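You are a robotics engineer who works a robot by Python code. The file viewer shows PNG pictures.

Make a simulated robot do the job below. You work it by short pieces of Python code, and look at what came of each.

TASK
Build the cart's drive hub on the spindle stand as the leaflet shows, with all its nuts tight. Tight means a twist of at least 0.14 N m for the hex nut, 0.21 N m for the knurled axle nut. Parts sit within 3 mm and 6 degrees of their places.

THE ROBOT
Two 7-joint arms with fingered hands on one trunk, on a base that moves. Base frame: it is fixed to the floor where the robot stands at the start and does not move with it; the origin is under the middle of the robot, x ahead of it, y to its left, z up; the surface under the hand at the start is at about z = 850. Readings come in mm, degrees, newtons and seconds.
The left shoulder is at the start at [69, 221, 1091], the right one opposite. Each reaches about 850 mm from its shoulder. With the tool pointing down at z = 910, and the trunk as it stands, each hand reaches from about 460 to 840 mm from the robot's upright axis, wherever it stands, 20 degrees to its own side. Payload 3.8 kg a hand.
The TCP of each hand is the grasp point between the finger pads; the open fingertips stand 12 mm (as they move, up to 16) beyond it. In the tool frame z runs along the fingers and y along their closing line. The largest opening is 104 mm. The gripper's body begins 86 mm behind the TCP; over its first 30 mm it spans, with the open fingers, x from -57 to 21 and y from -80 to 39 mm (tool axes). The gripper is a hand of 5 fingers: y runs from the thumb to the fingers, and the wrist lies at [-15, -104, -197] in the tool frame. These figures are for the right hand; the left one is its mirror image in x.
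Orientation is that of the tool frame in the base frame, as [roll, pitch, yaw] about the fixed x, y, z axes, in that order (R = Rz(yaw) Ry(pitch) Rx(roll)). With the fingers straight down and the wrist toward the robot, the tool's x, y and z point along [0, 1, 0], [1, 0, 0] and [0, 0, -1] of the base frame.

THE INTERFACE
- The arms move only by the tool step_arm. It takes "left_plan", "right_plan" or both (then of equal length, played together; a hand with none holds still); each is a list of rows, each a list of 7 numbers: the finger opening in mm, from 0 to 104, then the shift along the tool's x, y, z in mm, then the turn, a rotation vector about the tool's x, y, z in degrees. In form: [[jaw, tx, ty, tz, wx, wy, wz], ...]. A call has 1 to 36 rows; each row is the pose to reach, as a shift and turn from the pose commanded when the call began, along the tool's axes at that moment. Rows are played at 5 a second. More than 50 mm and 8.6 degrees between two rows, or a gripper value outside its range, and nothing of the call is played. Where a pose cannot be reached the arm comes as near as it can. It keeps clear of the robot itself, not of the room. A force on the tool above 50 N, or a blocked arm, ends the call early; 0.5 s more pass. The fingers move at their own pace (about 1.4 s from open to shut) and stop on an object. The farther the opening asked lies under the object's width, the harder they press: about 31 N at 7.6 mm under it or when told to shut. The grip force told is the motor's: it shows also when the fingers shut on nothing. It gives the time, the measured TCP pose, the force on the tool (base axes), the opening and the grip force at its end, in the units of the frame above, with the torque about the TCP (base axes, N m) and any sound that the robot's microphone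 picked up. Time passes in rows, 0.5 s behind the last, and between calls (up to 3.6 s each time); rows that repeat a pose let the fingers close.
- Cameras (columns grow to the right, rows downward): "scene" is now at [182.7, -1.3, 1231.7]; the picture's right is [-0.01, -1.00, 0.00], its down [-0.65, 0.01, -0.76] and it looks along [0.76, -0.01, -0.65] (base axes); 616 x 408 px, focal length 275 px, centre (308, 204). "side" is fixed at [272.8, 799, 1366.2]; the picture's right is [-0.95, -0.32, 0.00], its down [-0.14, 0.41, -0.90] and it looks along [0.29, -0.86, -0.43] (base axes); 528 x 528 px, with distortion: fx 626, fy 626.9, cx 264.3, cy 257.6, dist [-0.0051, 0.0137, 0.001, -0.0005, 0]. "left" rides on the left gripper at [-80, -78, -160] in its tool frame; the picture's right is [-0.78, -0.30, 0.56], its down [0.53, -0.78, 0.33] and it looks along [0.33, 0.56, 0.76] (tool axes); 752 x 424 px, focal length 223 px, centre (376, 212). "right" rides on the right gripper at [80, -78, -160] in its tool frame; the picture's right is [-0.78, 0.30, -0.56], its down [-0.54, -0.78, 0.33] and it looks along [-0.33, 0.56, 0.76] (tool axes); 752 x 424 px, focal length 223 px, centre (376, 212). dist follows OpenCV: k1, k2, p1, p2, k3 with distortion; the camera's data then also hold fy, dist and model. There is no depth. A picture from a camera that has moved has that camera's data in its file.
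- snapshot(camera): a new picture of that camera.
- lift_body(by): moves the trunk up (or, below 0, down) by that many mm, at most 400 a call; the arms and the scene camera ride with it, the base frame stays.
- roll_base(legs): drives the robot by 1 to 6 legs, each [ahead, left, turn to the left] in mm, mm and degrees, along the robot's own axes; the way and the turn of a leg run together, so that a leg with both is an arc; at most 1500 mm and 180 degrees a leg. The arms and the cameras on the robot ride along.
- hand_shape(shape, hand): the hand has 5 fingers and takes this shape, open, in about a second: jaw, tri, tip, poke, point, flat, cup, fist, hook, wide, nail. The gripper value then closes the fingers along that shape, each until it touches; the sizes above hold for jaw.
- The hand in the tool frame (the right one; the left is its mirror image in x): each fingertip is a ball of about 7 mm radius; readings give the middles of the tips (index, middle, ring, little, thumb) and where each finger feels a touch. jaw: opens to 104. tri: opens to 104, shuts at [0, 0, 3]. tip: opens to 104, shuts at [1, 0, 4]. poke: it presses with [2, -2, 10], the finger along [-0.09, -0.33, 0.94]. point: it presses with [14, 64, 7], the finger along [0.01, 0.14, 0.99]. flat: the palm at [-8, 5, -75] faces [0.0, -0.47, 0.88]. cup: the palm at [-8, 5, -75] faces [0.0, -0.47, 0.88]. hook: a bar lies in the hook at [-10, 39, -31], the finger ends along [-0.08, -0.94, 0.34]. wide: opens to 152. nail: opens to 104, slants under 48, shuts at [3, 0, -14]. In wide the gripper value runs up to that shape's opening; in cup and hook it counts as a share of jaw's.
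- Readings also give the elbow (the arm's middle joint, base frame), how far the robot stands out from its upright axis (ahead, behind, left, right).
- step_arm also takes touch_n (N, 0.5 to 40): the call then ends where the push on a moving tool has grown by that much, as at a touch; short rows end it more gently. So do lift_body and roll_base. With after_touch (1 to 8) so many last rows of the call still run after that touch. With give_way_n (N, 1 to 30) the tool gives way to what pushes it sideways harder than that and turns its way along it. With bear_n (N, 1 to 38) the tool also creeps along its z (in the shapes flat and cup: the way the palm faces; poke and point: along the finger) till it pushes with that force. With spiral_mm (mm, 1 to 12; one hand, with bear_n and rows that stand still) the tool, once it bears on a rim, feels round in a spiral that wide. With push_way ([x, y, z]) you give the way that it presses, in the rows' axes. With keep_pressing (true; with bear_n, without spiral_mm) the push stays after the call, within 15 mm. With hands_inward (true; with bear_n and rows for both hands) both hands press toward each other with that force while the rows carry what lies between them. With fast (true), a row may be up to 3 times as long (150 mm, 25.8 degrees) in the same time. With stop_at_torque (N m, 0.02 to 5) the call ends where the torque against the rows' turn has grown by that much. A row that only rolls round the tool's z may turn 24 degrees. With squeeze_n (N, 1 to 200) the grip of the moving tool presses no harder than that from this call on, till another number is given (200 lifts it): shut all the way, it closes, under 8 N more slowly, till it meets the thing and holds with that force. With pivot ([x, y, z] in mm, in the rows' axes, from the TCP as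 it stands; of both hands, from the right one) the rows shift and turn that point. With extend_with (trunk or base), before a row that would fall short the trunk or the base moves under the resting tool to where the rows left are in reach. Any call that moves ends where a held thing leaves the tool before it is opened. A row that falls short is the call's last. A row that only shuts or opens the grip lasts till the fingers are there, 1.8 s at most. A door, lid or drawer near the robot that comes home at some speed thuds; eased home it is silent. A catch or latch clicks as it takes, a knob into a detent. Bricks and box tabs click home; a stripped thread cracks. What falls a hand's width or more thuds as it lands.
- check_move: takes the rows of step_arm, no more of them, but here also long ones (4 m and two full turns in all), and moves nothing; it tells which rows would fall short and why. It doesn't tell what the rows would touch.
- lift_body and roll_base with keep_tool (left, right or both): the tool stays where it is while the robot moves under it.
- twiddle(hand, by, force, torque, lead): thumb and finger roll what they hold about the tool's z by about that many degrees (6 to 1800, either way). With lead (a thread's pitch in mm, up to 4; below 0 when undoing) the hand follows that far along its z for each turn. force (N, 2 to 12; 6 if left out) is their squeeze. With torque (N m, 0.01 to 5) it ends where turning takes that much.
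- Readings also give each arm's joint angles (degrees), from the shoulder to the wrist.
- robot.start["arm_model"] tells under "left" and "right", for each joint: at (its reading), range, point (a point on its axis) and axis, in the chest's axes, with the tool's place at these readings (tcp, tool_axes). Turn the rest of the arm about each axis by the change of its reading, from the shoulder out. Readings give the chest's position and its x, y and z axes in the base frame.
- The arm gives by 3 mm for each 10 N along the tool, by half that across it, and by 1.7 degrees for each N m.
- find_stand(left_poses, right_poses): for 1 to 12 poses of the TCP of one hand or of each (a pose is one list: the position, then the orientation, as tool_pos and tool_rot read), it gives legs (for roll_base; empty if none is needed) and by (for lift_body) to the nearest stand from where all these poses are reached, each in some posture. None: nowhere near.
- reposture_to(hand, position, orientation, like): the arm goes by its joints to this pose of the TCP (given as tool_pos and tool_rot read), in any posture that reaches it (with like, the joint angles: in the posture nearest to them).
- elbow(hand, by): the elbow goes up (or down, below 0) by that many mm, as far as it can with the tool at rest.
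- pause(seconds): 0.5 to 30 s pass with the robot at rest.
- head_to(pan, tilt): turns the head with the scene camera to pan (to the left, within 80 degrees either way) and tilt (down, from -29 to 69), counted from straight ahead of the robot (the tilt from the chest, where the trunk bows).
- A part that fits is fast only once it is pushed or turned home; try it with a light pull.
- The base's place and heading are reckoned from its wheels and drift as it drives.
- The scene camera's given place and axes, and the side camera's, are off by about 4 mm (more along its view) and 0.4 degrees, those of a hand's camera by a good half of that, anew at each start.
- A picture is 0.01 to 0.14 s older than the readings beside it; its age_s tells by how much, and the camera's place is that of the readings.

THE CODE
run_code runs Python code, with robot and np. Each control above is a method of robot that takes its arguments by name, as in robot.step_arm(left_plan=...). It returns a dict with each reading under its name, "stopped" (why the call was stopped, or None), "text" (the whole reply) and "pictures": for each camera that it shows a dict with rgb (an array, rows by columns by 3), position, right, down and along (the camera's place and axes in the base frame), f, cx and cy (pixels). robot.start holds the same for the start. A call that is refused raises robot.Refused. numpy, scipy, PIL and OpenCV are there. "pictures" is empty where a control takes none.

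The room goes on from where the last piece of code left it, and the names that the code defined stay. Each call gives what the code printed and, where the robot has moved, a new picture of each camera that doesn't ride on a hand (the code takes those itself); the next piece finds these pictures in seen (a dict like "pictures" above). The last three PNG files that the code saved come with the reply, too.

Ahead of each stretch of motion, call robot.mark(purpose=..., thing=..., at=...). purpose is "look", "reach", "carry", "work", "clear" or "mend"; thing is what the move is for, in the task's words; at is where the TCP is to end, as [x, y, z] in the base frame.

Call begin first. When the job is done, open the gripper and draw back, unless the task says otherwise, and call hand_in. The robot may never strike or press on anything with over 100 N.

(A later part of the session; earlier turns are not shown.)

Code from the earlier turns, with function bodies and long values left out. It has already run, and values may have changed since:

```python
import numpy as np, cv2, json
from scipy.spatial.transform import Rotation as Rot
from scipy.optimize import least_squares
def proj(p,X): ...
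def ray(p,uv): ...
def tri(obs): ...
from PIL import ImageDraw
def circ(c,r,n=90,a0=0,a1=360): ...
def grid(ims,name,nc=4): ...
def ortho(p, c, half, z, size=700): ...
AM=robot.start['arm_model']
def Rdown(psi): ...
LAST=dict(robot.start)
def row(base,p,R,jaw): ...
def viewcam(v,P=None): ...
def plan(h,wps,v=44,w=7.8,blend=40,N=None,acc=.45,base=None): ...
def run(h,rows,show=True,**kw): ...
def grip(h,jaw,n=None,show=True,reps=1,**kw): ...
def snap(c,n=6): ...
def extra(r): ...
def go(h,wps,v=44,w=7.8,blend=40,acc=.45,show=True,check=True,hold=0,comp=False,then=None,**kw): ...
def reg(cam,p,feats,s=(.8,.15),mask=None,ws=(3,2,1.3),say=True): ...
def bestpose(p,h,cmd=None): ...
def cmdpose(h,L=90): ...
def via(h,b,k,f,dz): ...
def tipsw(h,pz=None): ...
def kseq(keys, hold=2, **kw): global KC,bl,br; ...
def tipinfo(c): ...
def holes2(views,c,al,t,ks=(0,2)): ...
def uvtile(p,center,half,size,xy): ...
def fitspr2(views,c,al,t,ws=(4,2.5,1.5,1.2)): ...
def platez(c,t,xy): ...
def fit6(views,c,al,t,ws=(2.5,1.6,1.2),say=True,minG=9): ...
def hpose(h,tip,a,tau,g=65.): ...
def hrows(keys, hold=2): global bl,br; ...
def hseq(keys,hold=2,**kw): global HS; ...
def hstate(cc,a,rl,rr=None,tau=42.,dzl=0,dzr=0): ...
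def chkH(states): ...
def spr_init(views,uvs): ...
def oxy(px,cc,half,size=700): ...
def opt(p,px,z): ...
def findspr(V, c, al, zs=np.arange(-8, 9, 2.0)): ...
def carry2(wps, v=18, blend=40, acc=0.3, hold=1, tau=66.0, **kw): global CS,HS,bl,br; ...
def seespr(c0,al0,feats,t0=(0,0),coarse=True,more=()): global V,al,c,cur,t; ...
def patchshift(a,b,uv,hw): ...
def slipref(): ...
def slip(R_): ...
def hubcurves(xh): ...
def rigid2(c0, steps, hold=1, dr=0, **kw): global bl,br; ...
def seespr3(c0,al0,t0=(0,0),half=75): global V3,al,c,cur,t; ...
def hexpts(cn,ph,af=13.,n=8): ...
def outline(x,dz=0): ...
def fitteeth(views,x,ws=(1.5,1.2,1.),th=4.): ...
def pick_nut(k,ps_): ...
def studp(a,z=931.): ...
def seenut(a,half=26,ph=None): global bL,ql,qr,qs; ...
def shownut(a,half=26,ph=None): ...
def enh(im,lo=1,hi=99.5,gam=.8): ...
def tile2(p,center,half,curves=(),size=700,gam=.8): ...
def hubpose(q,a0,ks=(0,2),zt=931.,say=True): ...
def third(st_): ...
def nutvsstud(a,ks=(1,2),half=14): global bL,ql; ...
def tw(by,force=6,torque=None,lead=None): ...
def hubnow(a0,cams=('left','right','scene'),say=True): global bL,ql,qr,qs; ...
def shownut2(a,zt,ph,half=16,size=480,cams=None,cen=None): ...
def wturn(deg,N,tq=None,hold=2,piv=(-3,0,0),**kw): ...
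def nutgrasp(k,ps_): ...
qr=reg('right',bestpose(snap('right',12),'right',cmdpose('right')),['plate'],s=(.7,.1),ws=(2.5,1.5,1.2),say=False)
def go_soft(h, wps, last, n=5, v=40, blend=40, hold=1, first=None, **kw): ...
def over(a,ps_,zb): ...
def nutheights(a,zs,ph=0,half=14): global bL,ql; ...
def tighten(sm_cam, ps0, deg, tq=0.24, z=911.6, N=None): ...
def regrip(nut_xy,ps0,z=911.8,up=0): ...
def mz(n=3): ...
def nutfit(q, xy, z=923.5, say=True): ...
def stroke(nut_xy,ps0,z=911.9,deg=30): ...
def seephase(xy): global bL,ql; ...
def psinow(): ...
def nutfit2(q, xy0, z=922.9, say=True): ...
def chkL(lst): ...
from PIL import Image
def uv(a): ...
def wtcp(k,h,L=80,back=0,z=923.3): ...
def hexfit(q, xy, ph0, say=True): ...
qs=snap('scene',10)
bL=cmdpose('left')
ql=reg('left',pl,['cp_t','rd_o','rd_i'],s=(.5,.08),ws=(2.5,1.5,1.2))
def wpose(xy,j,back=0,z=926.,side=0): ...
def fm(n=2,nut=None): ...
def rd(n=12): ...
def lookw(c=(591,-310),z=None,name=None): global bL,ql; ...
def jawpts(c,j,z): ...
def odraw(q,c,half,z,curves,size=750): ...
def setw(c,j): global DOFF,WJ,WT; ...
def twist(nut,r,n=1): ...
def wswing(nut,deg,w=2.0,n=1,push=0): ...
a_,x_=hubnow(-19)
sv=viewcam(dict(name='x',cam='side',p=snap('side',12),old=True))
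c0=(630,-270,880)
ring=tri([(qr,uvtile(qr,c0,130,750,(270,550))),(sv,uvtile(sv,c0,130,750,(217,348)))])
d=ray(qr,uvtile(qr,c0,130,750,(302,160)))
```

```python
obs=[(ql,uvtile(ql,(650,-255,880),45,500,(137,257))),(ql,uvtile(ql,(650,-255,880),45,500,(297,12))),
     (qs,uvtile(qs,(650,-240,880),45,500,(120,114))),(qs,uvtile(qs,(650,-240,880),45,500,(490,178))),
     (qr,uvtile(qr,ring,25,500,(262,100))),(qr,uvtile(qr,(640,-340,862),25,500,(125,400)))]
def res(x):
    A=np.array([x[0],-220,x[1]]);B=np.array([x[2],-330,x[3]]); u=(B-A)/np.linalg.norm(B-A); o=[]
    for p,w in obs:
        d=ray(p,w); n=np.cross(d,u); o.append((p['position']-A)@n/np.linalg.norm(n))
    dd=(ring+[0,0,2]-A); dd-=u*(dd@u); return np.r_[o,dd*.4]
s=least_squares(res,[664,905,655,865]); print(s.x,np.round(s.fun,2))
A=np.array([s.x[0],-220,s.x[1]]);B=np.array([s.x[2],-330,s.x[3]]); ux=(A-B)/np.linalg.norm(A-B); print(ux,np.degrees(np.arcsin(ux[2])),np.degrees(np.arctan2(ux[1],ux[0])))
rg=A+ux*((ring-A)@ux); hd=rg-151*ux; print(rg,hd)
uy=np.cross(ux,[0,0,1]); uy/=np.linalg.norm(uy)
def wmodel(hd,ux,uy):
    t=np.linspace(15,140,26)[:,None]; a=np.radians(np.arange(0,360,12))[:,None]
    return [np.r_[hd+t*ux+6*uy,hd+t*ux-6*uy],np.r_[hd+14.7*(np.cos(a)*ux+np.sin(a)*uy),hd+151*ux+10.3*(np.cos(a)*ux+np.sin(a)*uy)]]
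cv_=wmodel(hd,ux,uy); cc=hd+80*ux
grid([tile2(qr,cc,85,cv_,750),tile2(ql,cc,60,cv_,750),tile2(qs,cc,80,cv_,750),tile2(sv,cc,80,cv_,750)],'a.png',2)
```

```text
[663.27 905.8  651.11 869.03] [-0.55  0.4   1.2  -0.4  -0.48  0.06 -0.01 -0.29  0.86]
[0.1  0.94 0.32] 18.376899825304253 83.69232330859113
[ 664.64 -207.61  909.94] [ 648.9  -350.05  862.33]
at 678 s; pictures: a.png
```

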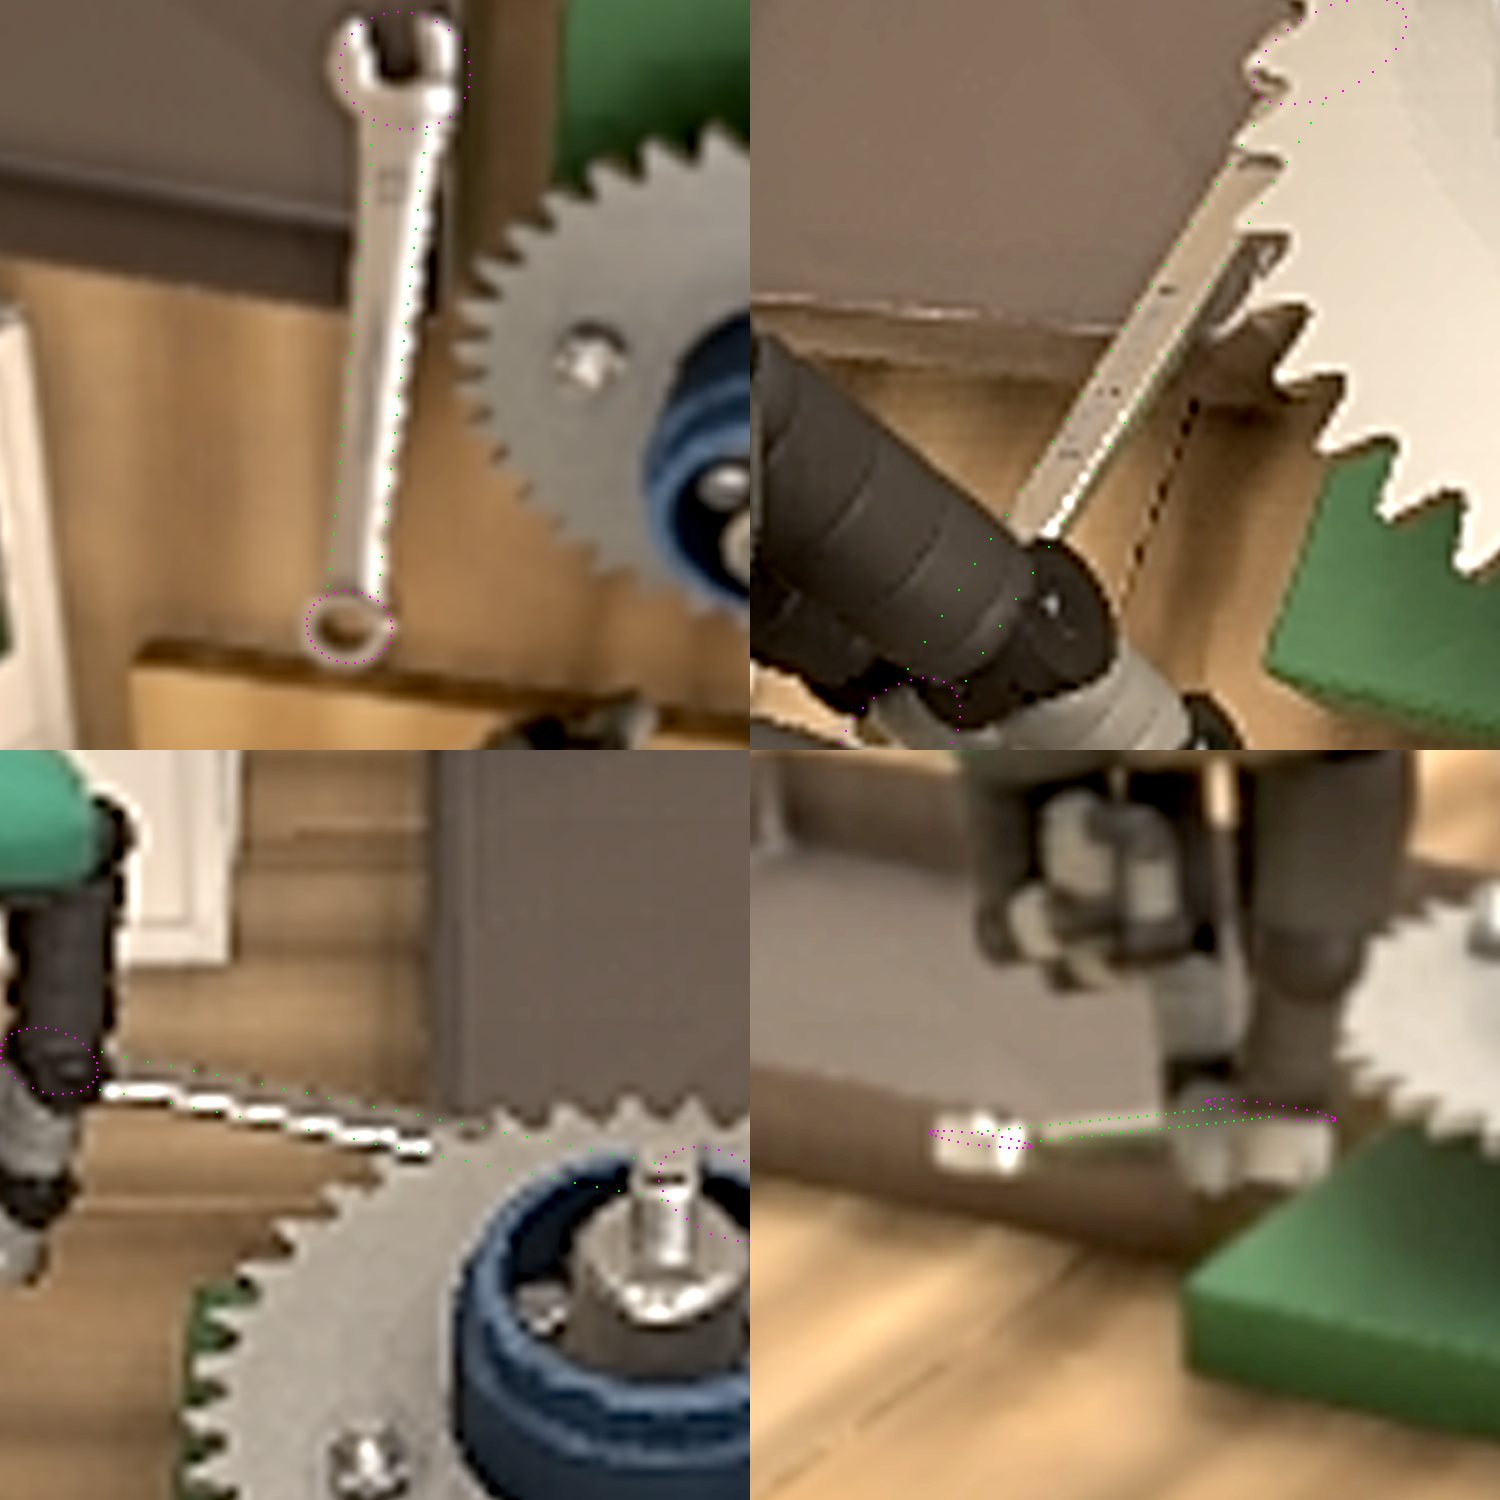

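```python
def planeview(p,o,e1,e2,half,size=800,step=10):
    a=np.linspace(-half,half,size); U,V=np.meshgrid(a,a); u=proj(p,o+U[...,None]*e1+V[...,None]*e2).astype(np.float32)-.5
    im=enh(Image.fromarray(cv2.remap(p['rgb'],u[...,0],u[...,1],cv2.INTER_CUBIC))); dr=ImageDraw.Draw(im)
    for i in np.arange(-half,half+1,step):
        for j in np.arange(-half,half+1,step):
            x,y=(i+half)*size/2/half,(j+half)*size/2/half; dr.ellipse((x-1,y-1,x+1,y+1),fill='#00ff00' if (i or j) else '#ff0000')
    return im
tp,tR=ql['tool']; o=tp-40*tR[:,2]
grid([planeview(qs,o,tR[:,1],tR[:,2],60,750),planeview(qr,o,tR[:,1],tR[:,2],60,750)],'a.png',2)
print(tR[:,0],(qs['position']-tp)@tR,(qr['position']-tp)@tR)
```

```text
[ 0.82  0.58 -0.  ] [-364.81 -237.18 -397.79] [-375.89  294.89 -284.49]
at 678 s; pictures: a.png
```

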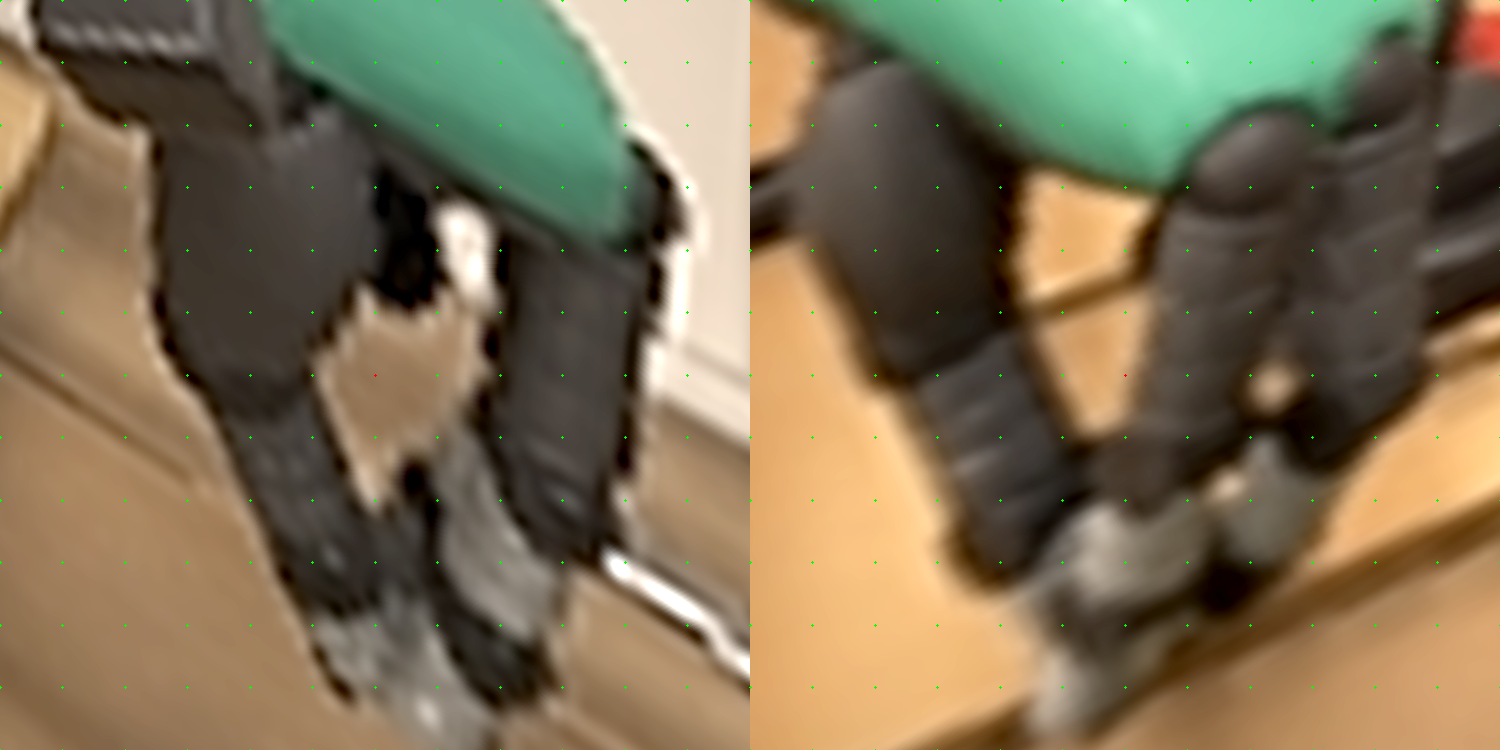

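```python
b0=cmdpose('left'); S2=np.array([537.7,-306.8])
uz=np.cross(ux,uy); print(ux,uy,uz)
RW=np.c_[ux,uy,uz]; Lg=84
WT=np.array([-Lg+2.,5.5]); WJ=290.
gp=hd+Lg*ux+2.15*uz-3.0*uz+2.5*uy; print('grip TCP',gp)
for th2 in (50,58,66):
    n2=S2+54*uv(th2); n1=S2+54*uv(th2+120); j2=th2+136.1; j1=th2+120+121.6
    W=[((585,-215,953),-30),((*S2,951.3),-27),((*S2,951.3),-69),((640,-270,955),-40)]
    rows=[row(b0,p_,Rdown(s_),30) for p_,s_ in W]+[row(b0,gp-35*uz,RW,30),row(b0,gp,RW,30),row(b0,gp+[0,0,70],RW,30)]
    for p_,s_ in (wpose(n2,j2,20,940),wpose(n2,j2,20),wpose(n2,j2),wpose(n2,j2-25),wpose(n2,j2-25,18),wpose(S2+70*uv(110),250,0,945),wpose(n1,j1,20),wpose(n1,j1),wpose(n1,j1-25),wpose(n1,j1-25,18)):
        rows.append(row(b0,p_,Rdown(s_),30)); print(np.round(p_),round(s_),end='; ')
    print('\n',th2,robot.check_move(left_plan=rows)['text'].split('\nleft finger')[0][:400])
```

```text
[0.1  0.94 0.32] [ 0.99 -0.11  0.  ] [ 0.03  0.31 -0.95]
grip TCP [ 660.11 -271.35  889.62]
[ 673. -278.  940.] -104; [ 673. -278.  926.] -104; [ 653. -280.  926.] -104; [ 640. -313.  926.] -129; [ 657. -318.  926.] -129; [ 562. -175.  945.] -40; [ 469. -197.  926.] 2; [ 477. -216.  926.] 2; [ 512. -220.  926.] -23; [ 513. -202.  926.] -23; 
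 50 left hand would fall short: row 8, 9, 11, 12, 13 (row 8: the arm is stretched; short by 3.0 mm and 8.0 degrees; another posture of the arm reaches the last pose; with extend_with the robot looks for a place from which the rows are in reach)
[ 668. -259.  940.] -96; [ 668. -259.  926.] -96; [ 648. -264.  926.] -96; [ 640. -298.  926.] -121; [ 657. -302.  926.] -121; [ 562. -175.  945.] -40; [ 455. -208.  926.] 10; [ 465. -225.  926.] 10; [ 500. -224.  926.] -15; [ 499. -206.  926.] -15; 
 58 left hand would fall short: row 11, 12, 13 (row 11: the arm is stretched; short by 18.0 mm and 13.0 degrees; another posture of the arm reaches the last pose; with extend_with the robot looks for a place from which the rows are in reach)
[ 660. -241.  940.] -88; [ 660. -241.  926.] -88; [ 641. -249.  926.] -88; [ 637. -284.  926.] -113; [ 655. -285.  926.] -113; [ 562. -175.  945.] -40; [ 442. -220.  926.] 18; [ 454. -236.  926.] 18; [ 489. -230.  926.] -7; [ 485. -213.  926.] -7; 
 66 left hand would fall short: row 12 (row 12: the arm is stretched; short by 19.0 mm and 2.0 degrees; another posture of the arm reaches the last pose; with extend_with the robot looks for a place from which the rows are in reach)
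at 678 s; pictures: scene, side
```

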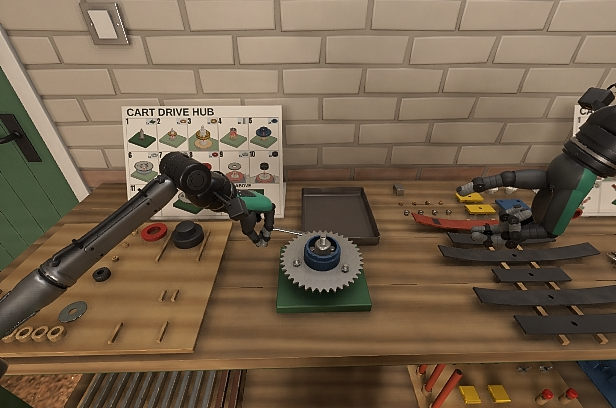

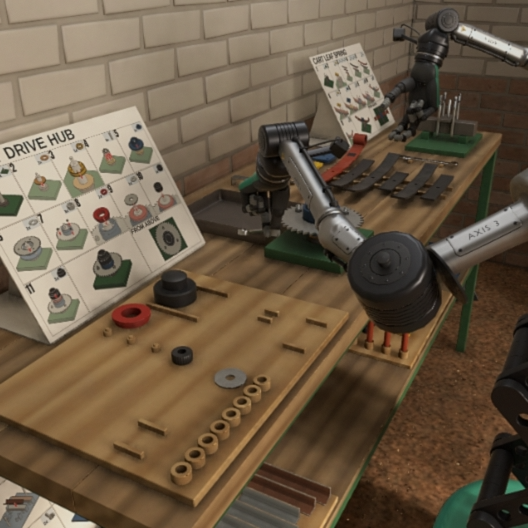

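```python
hc=np.array([538.4,-305.8])
robot.mark(purpose='reach',thing='hub (turn it to bring the nuts round for the wrench)',at=[538.4,-305.8,951.3])
b=cmdpose('left')
W=[((585,-192,940),-45,45),((530,-215,952),-5,92),((*(hc+30*uv(105)),951.3),15,92),((*hc,951.3),15,84)]
rows=plan('left',W,v=26,blend=25,base=b); print(len(rows)); 
for r_ in rows:
    R_=b[1]@Rot.from_rotvec(np.radians(r_[4:])).as_matrix(); p_=b[0]+b[1]@np.array(r_[1:4]); g=r_[0]/2+7
    print(np.round(p_),round(r_[0]),[round(np.linalg.norm((p_+R_@np.array(t))[:2]-hc)) for t in ([-9,g,3],[9,g,3],[0,-g,3])])
print(chkL([(w[0],w[1]) for w in W]+[((*hc,951.3),-40),((*hc,951.3),-95),((600,-310,955),-95)]))
```

```text
13
[ 597. -188.  929.] 8 [119, 136, 137]
[ 589. -191.  936.] 31 [109, 127, 136]
[ 577. -195.  941.] 50 [100, 118, 132]
[ 569. -199.  943.] 59 [97, 115, 127]
[ 559. -203.  946.] 67 [93, 111, 122]
[ 549. -207.  948.] 76 [91, 108, 117]
[ 541. -213.  950.] 85 [89, 106, 112]
[ 534. -221.  951.] 92 [87, 102, 105]
[ 530. -241.  952.] 92 [74, 89, 86]
[ 531. -263.  951.] 92 [63, 75, 68]
[ 533. -285.  951.] 90 [54, 61, 56]
[ 537. -301.  951.] 85 [50, 52, 50]
[ 538. -306.  951.] 84 [50, 50, 49]
every row is in reach
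at 678 s; pictures: scene, side
```

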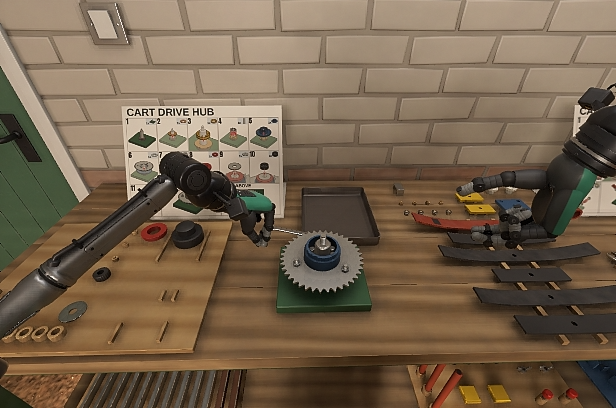

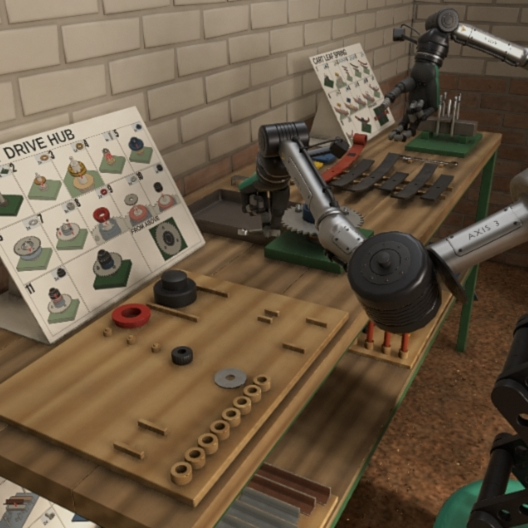

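```python
r=run('left',rows+[rows[-1]]); extra(r)
r=grip('left',40,14,reps=2)
bL=cmdpose('left'); print(bL[0])
ql=reg('left',bestpose(snap('left',10),'left',bL),['plate'],s=(.5,.08),ws=(2.5,1.5,1.2))
Image.fromarray(ql['rgb']).resize((1504,848),Image.LANCZOS).save('b.png')
```

```text
t 681.5 stopped: None
  left [537.9, -306.2, 953.7] [-179.9, -0.1, 104.9] F [0.0, -0.2, -0.5] M [-0.02, 0.0, -0.01] gap 86.3 grip 0.1
t 683.2 stopped: None
  left [538.4, -306.2, 951.8] [-179.9, -0.1, 104.9] F [0.2, 1.1, 0.8] M [0.01, 0.05, -0.04] gap 56.1 grip 13.8
  tips [[-9.5, 35.9, 4.6], [8.6, 35.5, 3.7], [24.5, -7.0, -62.4], [34.9, -6.9, -68.0], [-0.4, -36.0, 3.5]] ['left_touch: [[-7.4, 31.7, 3.7], [7.1, 29.6, 3.8], -, -, [-0.3, -31.2, 3.6]]']
[ 538.23 -305.86  951.73]
 reg left [ 0.3  -0.22 -0.37  0.02  0.04 -0.01] 50 0.4 [ 538.46 -306.67  951.91]
at 683 s; pictures: scene, side, b.png
```

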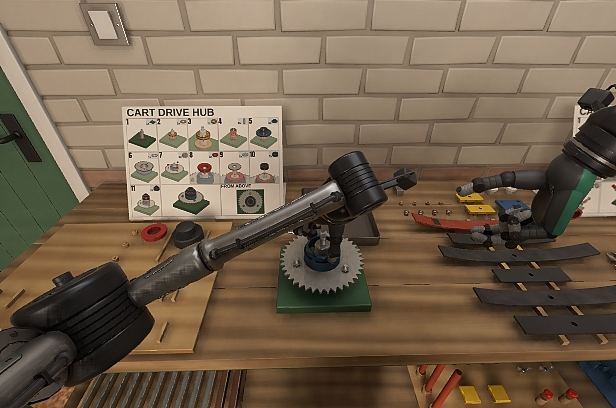

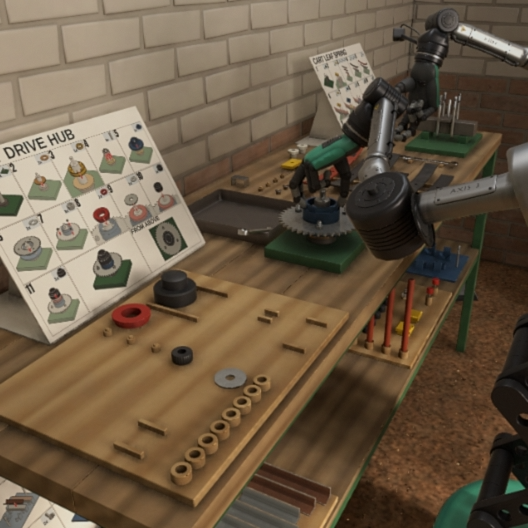

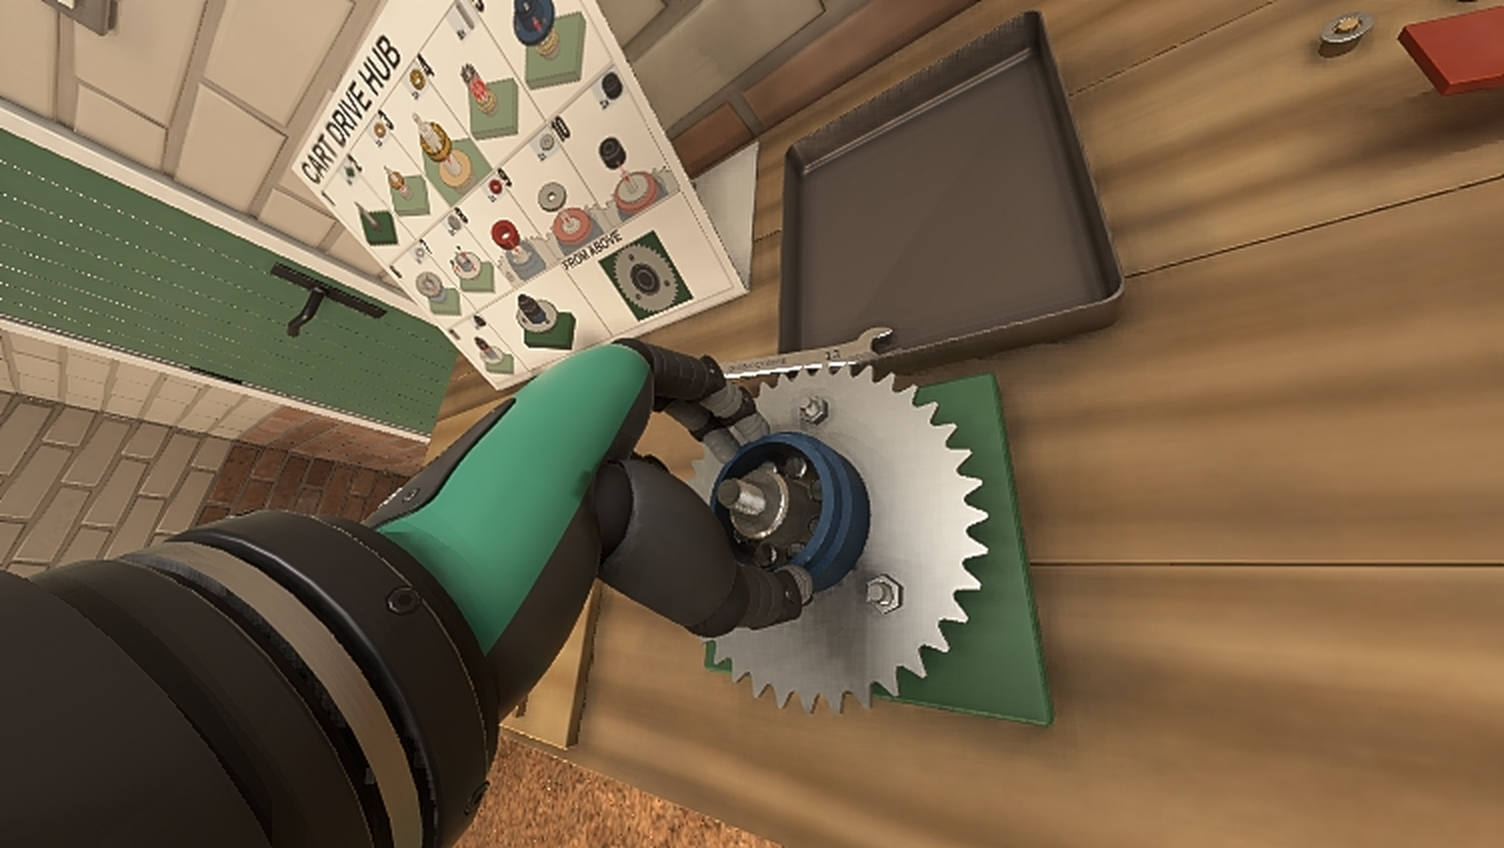

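```python
QK1=ql
x=hexfit(ql,np.array([538.4,-306.3])+54*uv(-19.6),49); x1=hexfit(ql,np.array([538.4,-306.3])+54*uv(220.4),42)
ims=[odraw(ql,x[:2],14,922.9,[hexpts(np.r_[x[:2],922.9],x[2],n=3)],500),odraw(ql,x1[:2],14,922.9,[hexpts(np.r_[x1[:2],922.9],x1[2],n=3)],500)]
robot.mark(purpose='work',thing='hub (turn it to bring the nuts round for the wrench)',at=[538.0,-306.4,951.3])
r=go('left',[((538.0,-306.4,951.2),-40,40),((538.0,-306.4,951.0),-96,40)],v=20,w=7.5,blend=1,hold=1)
print(r['left_fingertips'],r.get('left_touch'))
a_,x_=hubnow(-130); print(a_,bL[0],ql['tool'][0])
ims.append(enh(ortho(ql,S2,90,922.9,500)))
grid(ims,'a.png',3)
```

```text
[ 627.78  590.4  -325.61   52.5 ] [52. 52. 53. 53. 51. 51. 54. 54.]
[ 831.71  498.31 -342.5    46.38] [47. 46. 46. 47. 45. 46. 47. 47.]
  meas-cmd [ 0.17 -0.34  0.07]
t 687.1 stopped: stopped in row 17 (left hand): the held thing left the tool; the commanded pose is now the measured one
  left [540.4, -310.0, 959.4] [178.6, -0.7, 4.7] F [2.7, -2.5, 2.3] M [0.02, -0.02, 0.09] gap 37.5 grip 0.1
  >> stopped in row 17 (left hand): the held thing left the tool; the commanded pose is now the measured one
[[-9.0, 27.2, 3.6], [9.0, 27.6, 3.5], [24.5, -7.7, -56.1], [37.1, -7.8, -61.6], [-0.3, -26.6, 3.4]] [[-8.9, 26.7, 10.3], [5.2, 26.6, 12.2], None, None, [6.1, -31.3, 8.9]]
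teeth [ 537.25 -305.81  916.98    0.2     0.1  -156.19] 1439 0.23
-128.49465440700638 [ 540.28 -308.47  957.92] [ 541.43 -309.94  958.82]
at 687 s; pictures: scene, side, a.png
```

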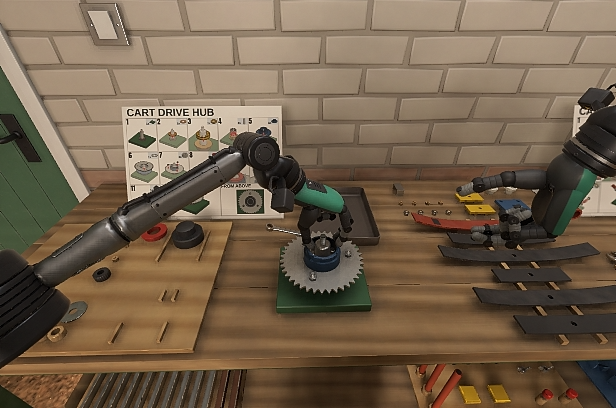

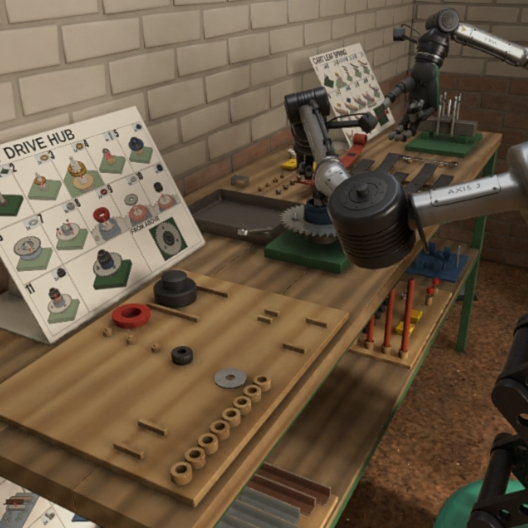

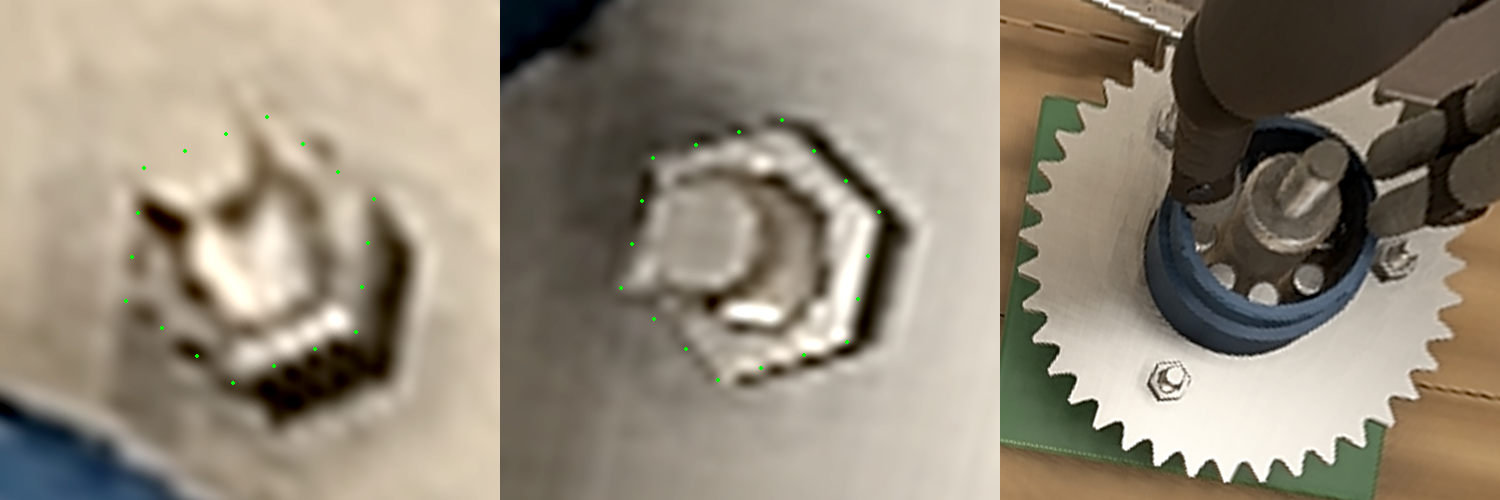

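```python
print(LAST['left_joint angles'],LAST['left_elbow'],AM['left']['range'],LAST['chest position'])
a_,x_=hubnow(-91.6); print(a_)
cc=hd+70*ux
sv=viewcam(dict(name='x',cam='side',p=snap('side',12),old=True))
grid([tile2(QK1,cc,80,cv_,750),tile2(qs,hd+110*ux,50,cv_,750),tile2(qr,cc,85,cv_,750),tile2(sv,hd+110*ux,50,cv_,750)],'a.png',2)
```

```text
[74.3, 23.4, -62.3, 85.9, 80.5, -69.6, -21.7] [382.9, 77.4, 1077.4] [[-66.0, 170.0], [-23.0, 147.0], [-147.0, 147.0], [2.0, 144.0], [-164.0, 164.0], [-115.0, 115.0], [-172.0, 172.0]] [29.6, -179.3, 1174.4]
teeth [ 537.25 -305.81  916.98    0.2     0.1  -119.27] 1439 0.24
-91.57361097392071
at 687 s; pictures: scene, side, a.png
```

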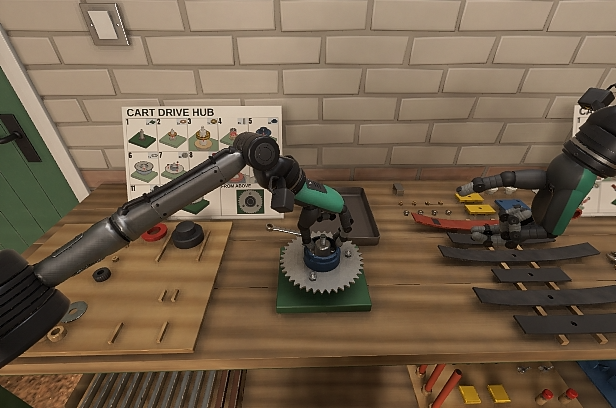

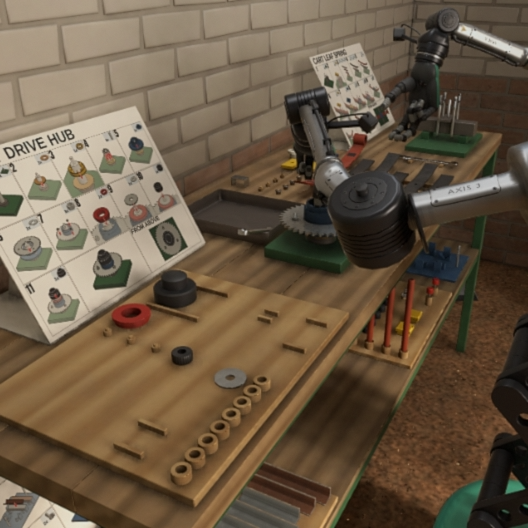

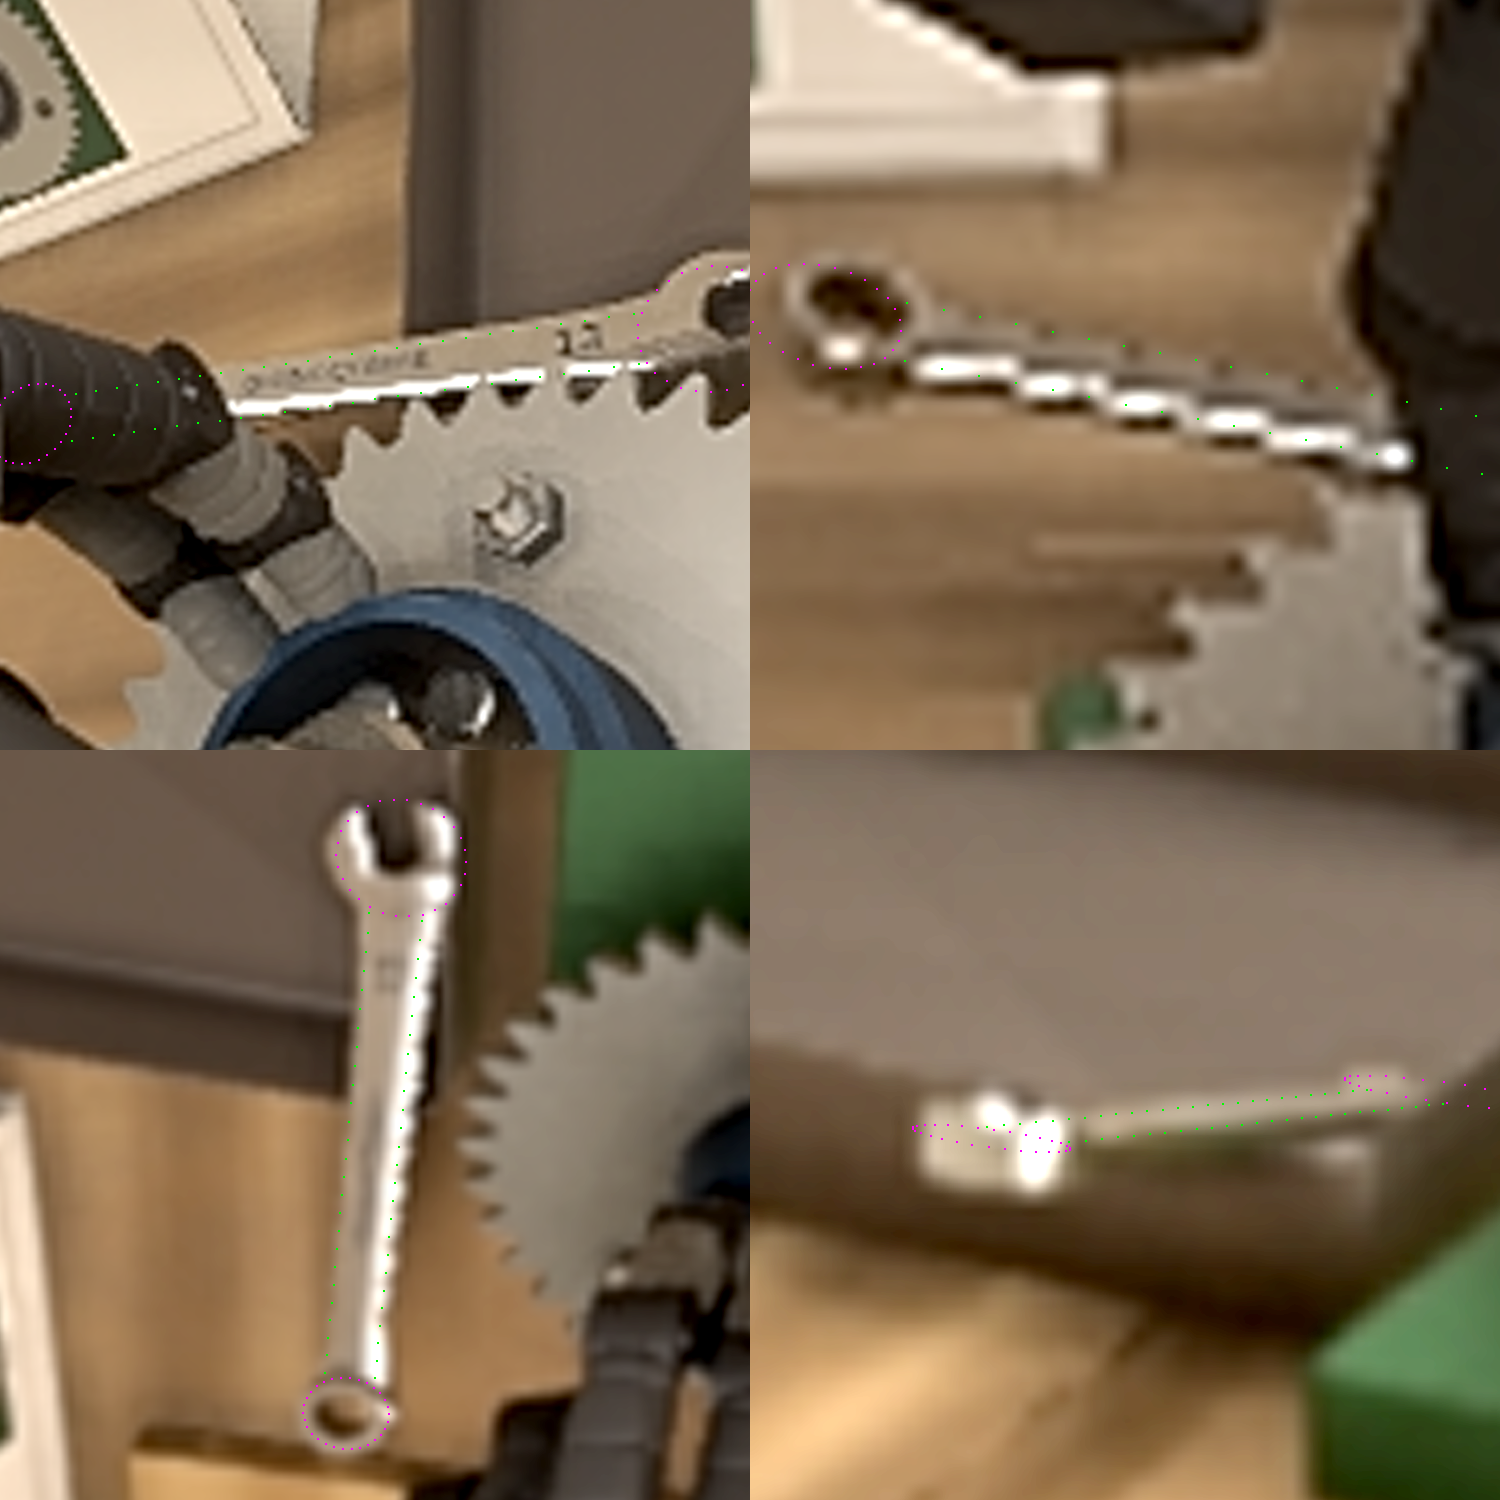

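```python
QK0=obs[0][0]; QK2=ql; QR=qr; QS=qs; SV=sv
rg2=rg+[0,-3,1]; hd2=hd+[0,-3,0]
T1=[(QK2,rg2),(QS,rg2),(QR,rg2),(SV,rg2),(QK1,hd2+8*ux),(QR,hd2+8*ux),(QK1,hd2+42*ux),(QK2,hd2+60*ux)]
grid([tile2(p,c,22,[np.array([c])],400) for p,c in T1],'a.png',4)
Image.fromarray(ql['rgb']).resize((1504,848),Image.LANCZOS).save('b.png')
```

```text
at 687 s; pictures: a.png, b.png
```

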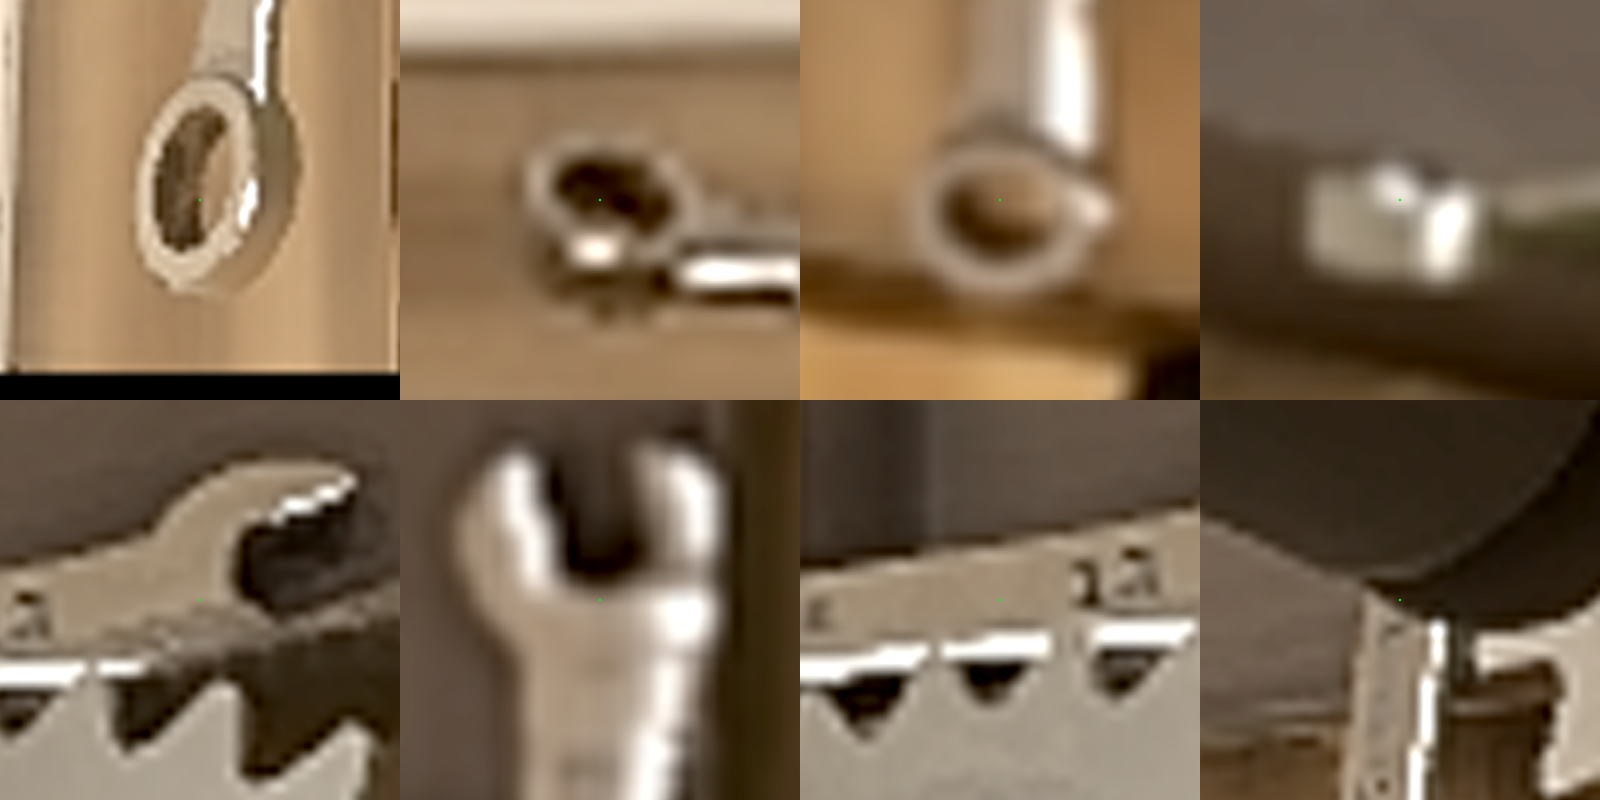

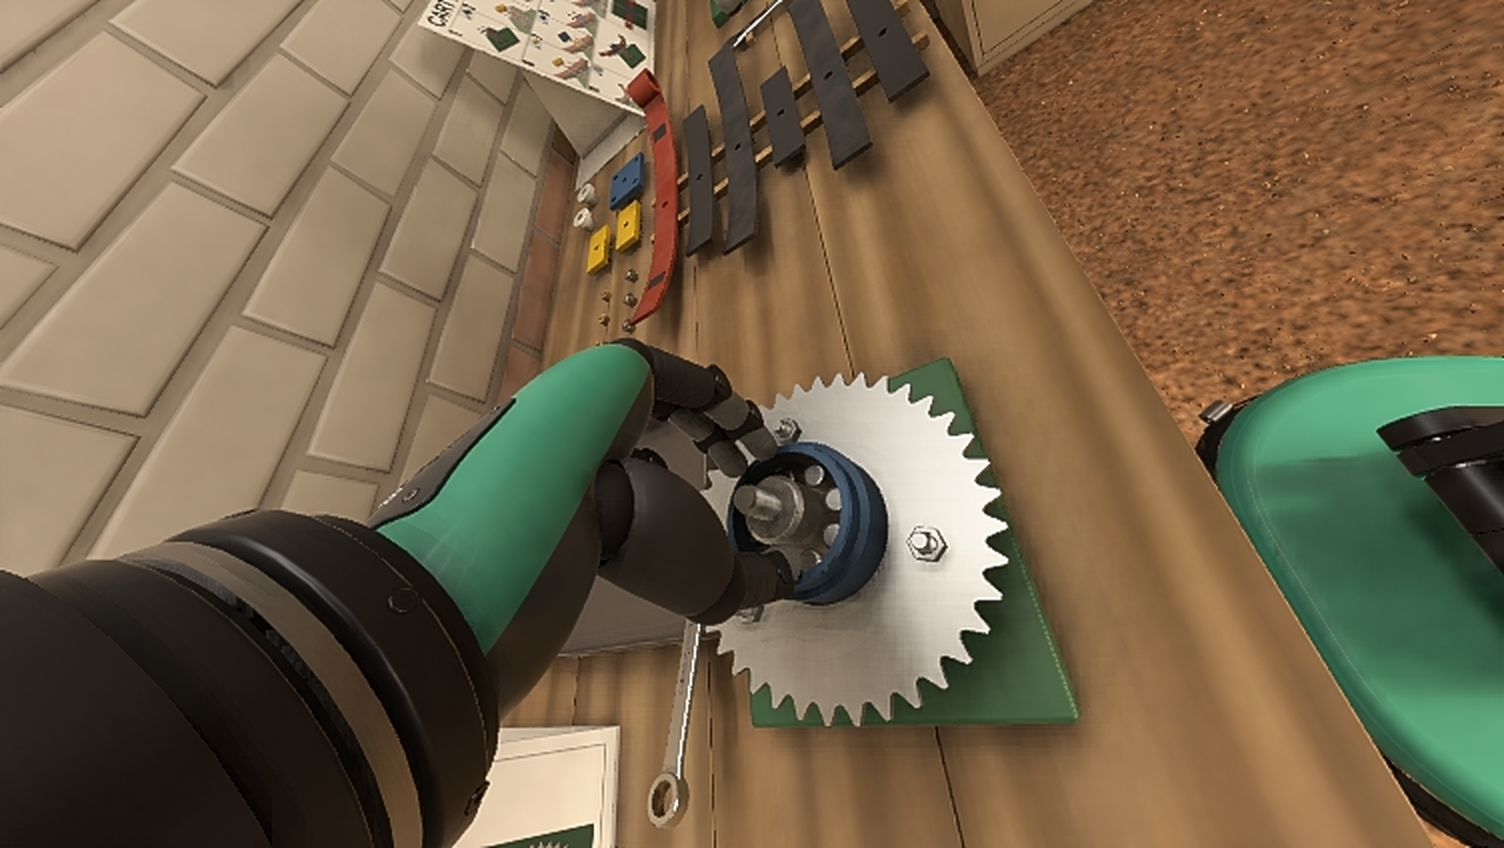

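```python
def trir(ob):
    X=tri(ob); print(np.round(X,1),[np.round(proj(p,X)-w,1).tolist() for p,w in ob]); return X
rt=trir([(p,uvtile(p,rg2,22,400,xy)) for p,xy in ((QK2,(198,180)),(QS,(212,197)),(QR,(200,218)),(SV,(195,186)))])
ta=trir([(p,uvtile(p,hd2+8*ux,22,400,xy)) for p,xy in ((QK1,(355,78)),(QR,(122,48)))])
vb=trir([(p,uvtile(p,hd2+8*ux,22,400,xy)) for p,xy in ((QK1,(232,165)),(QR,(200,184)))])
print(np.linalg.norm(rt-vb),np.degrees(np.arcsin((rt[2]-1.3-vb[2])/np.linalg.norm(rt-vb))))
# the tray's left rim
grid([tile2(QK2,(670,-290,880),45,(),500),tile2(QK1,(690,-295,875),45,(),500),tile2(QR,(690,-295,875),45,(),500)],'a.png',3)
```

```text
[ 664.1 -211.6  912.4] [[-0.5, 1.6], [-0.2, -0.2], [-0.1, -0.7], [0.7, -0.0]]
[ 657.2 -365.   862.7] [[0.4, 0.6], [-0.5, 0.2]]
[ 648.  -351.3  869.6] [[0.4, 0.7], [-0.6, 0.2]]
146.95792427316493 16.409196032732247
at 687 s; pictures: a.png
```

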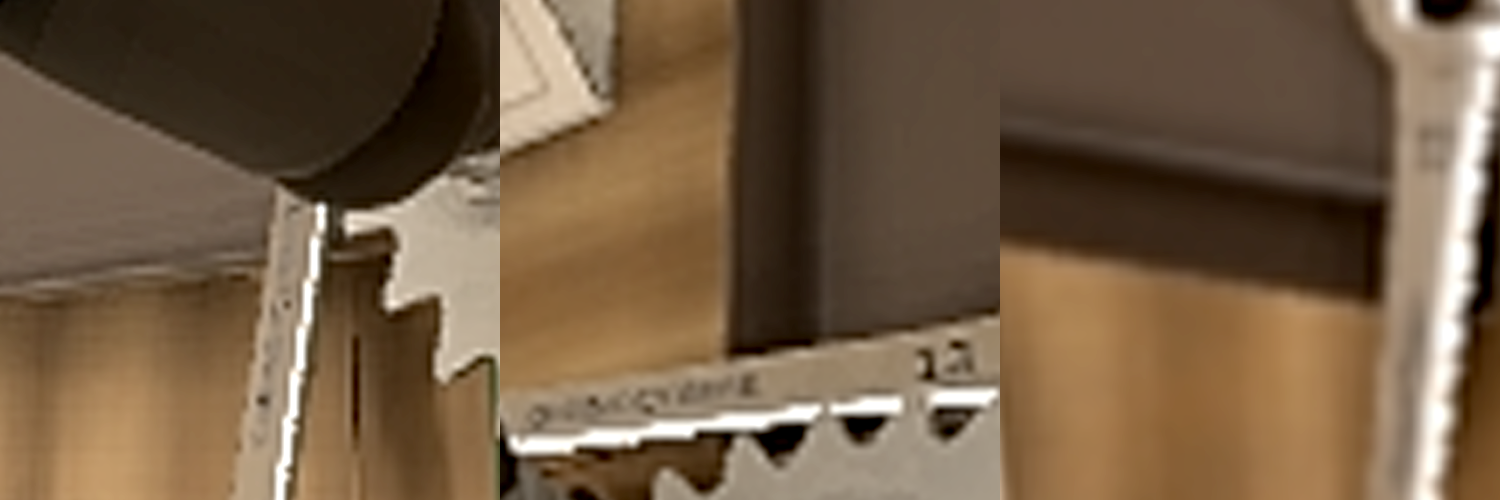

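```python
ob=[(QK2,uvtile(QK2,(670,-290,880),45,500,xy)) for xy in ((20,293),(240,260))]+[(QK1,uvtile(QK1,(690,-295,875),45,500,xy)) for xy in ((237,20),(226,340))]+[(QR,uvtile(QR,(690,-295,875),45,500,xy)) for xy in ((20,243),(370,303))]
def res(x):
    A=np.array([660,x[0],x[1]]); u=np.r_[uv(x[2]),0]; o=[]
    for p,w in ob:
        d=ray(p,w); n=np.cross(d,u); o.append((p['position']-A)@n/np.linalg.norm(n))
    return o
s=least_squares(res,[-290,878,-9.5]); print(s.x,np.round(s.fun,2))
# shaft: far top edge / near lower edge lines in the three left pictures
for dz in (0,):
    m1=rt-4.4*np.array([-.03,-.31,.95]); m0=np.array([650.5,-348.,865.6])-3*np.array([-.03,-.31,.95]); u=(m1-m0)/np.linalg.norm(m1-m0)
    print(m0,m1,u,[m0+u*((y-m0[1])/u[1]) for y in (s.x[0],-270)])
```

```text
[-287.02  879.42   -9.65] [-0.53 -0.17  0.95  0.94 -0.6  -0.79]
[ 650.59 -347.07  862.75] [ 664.24 -210.24  908.19] [0.09 0.94 0.31] [array([ 656.58, -287.02,  882.69]), array([ 658.28, -270.  ,  888.34])]
at 687 s; pictures: none, as the robot has not moved
```

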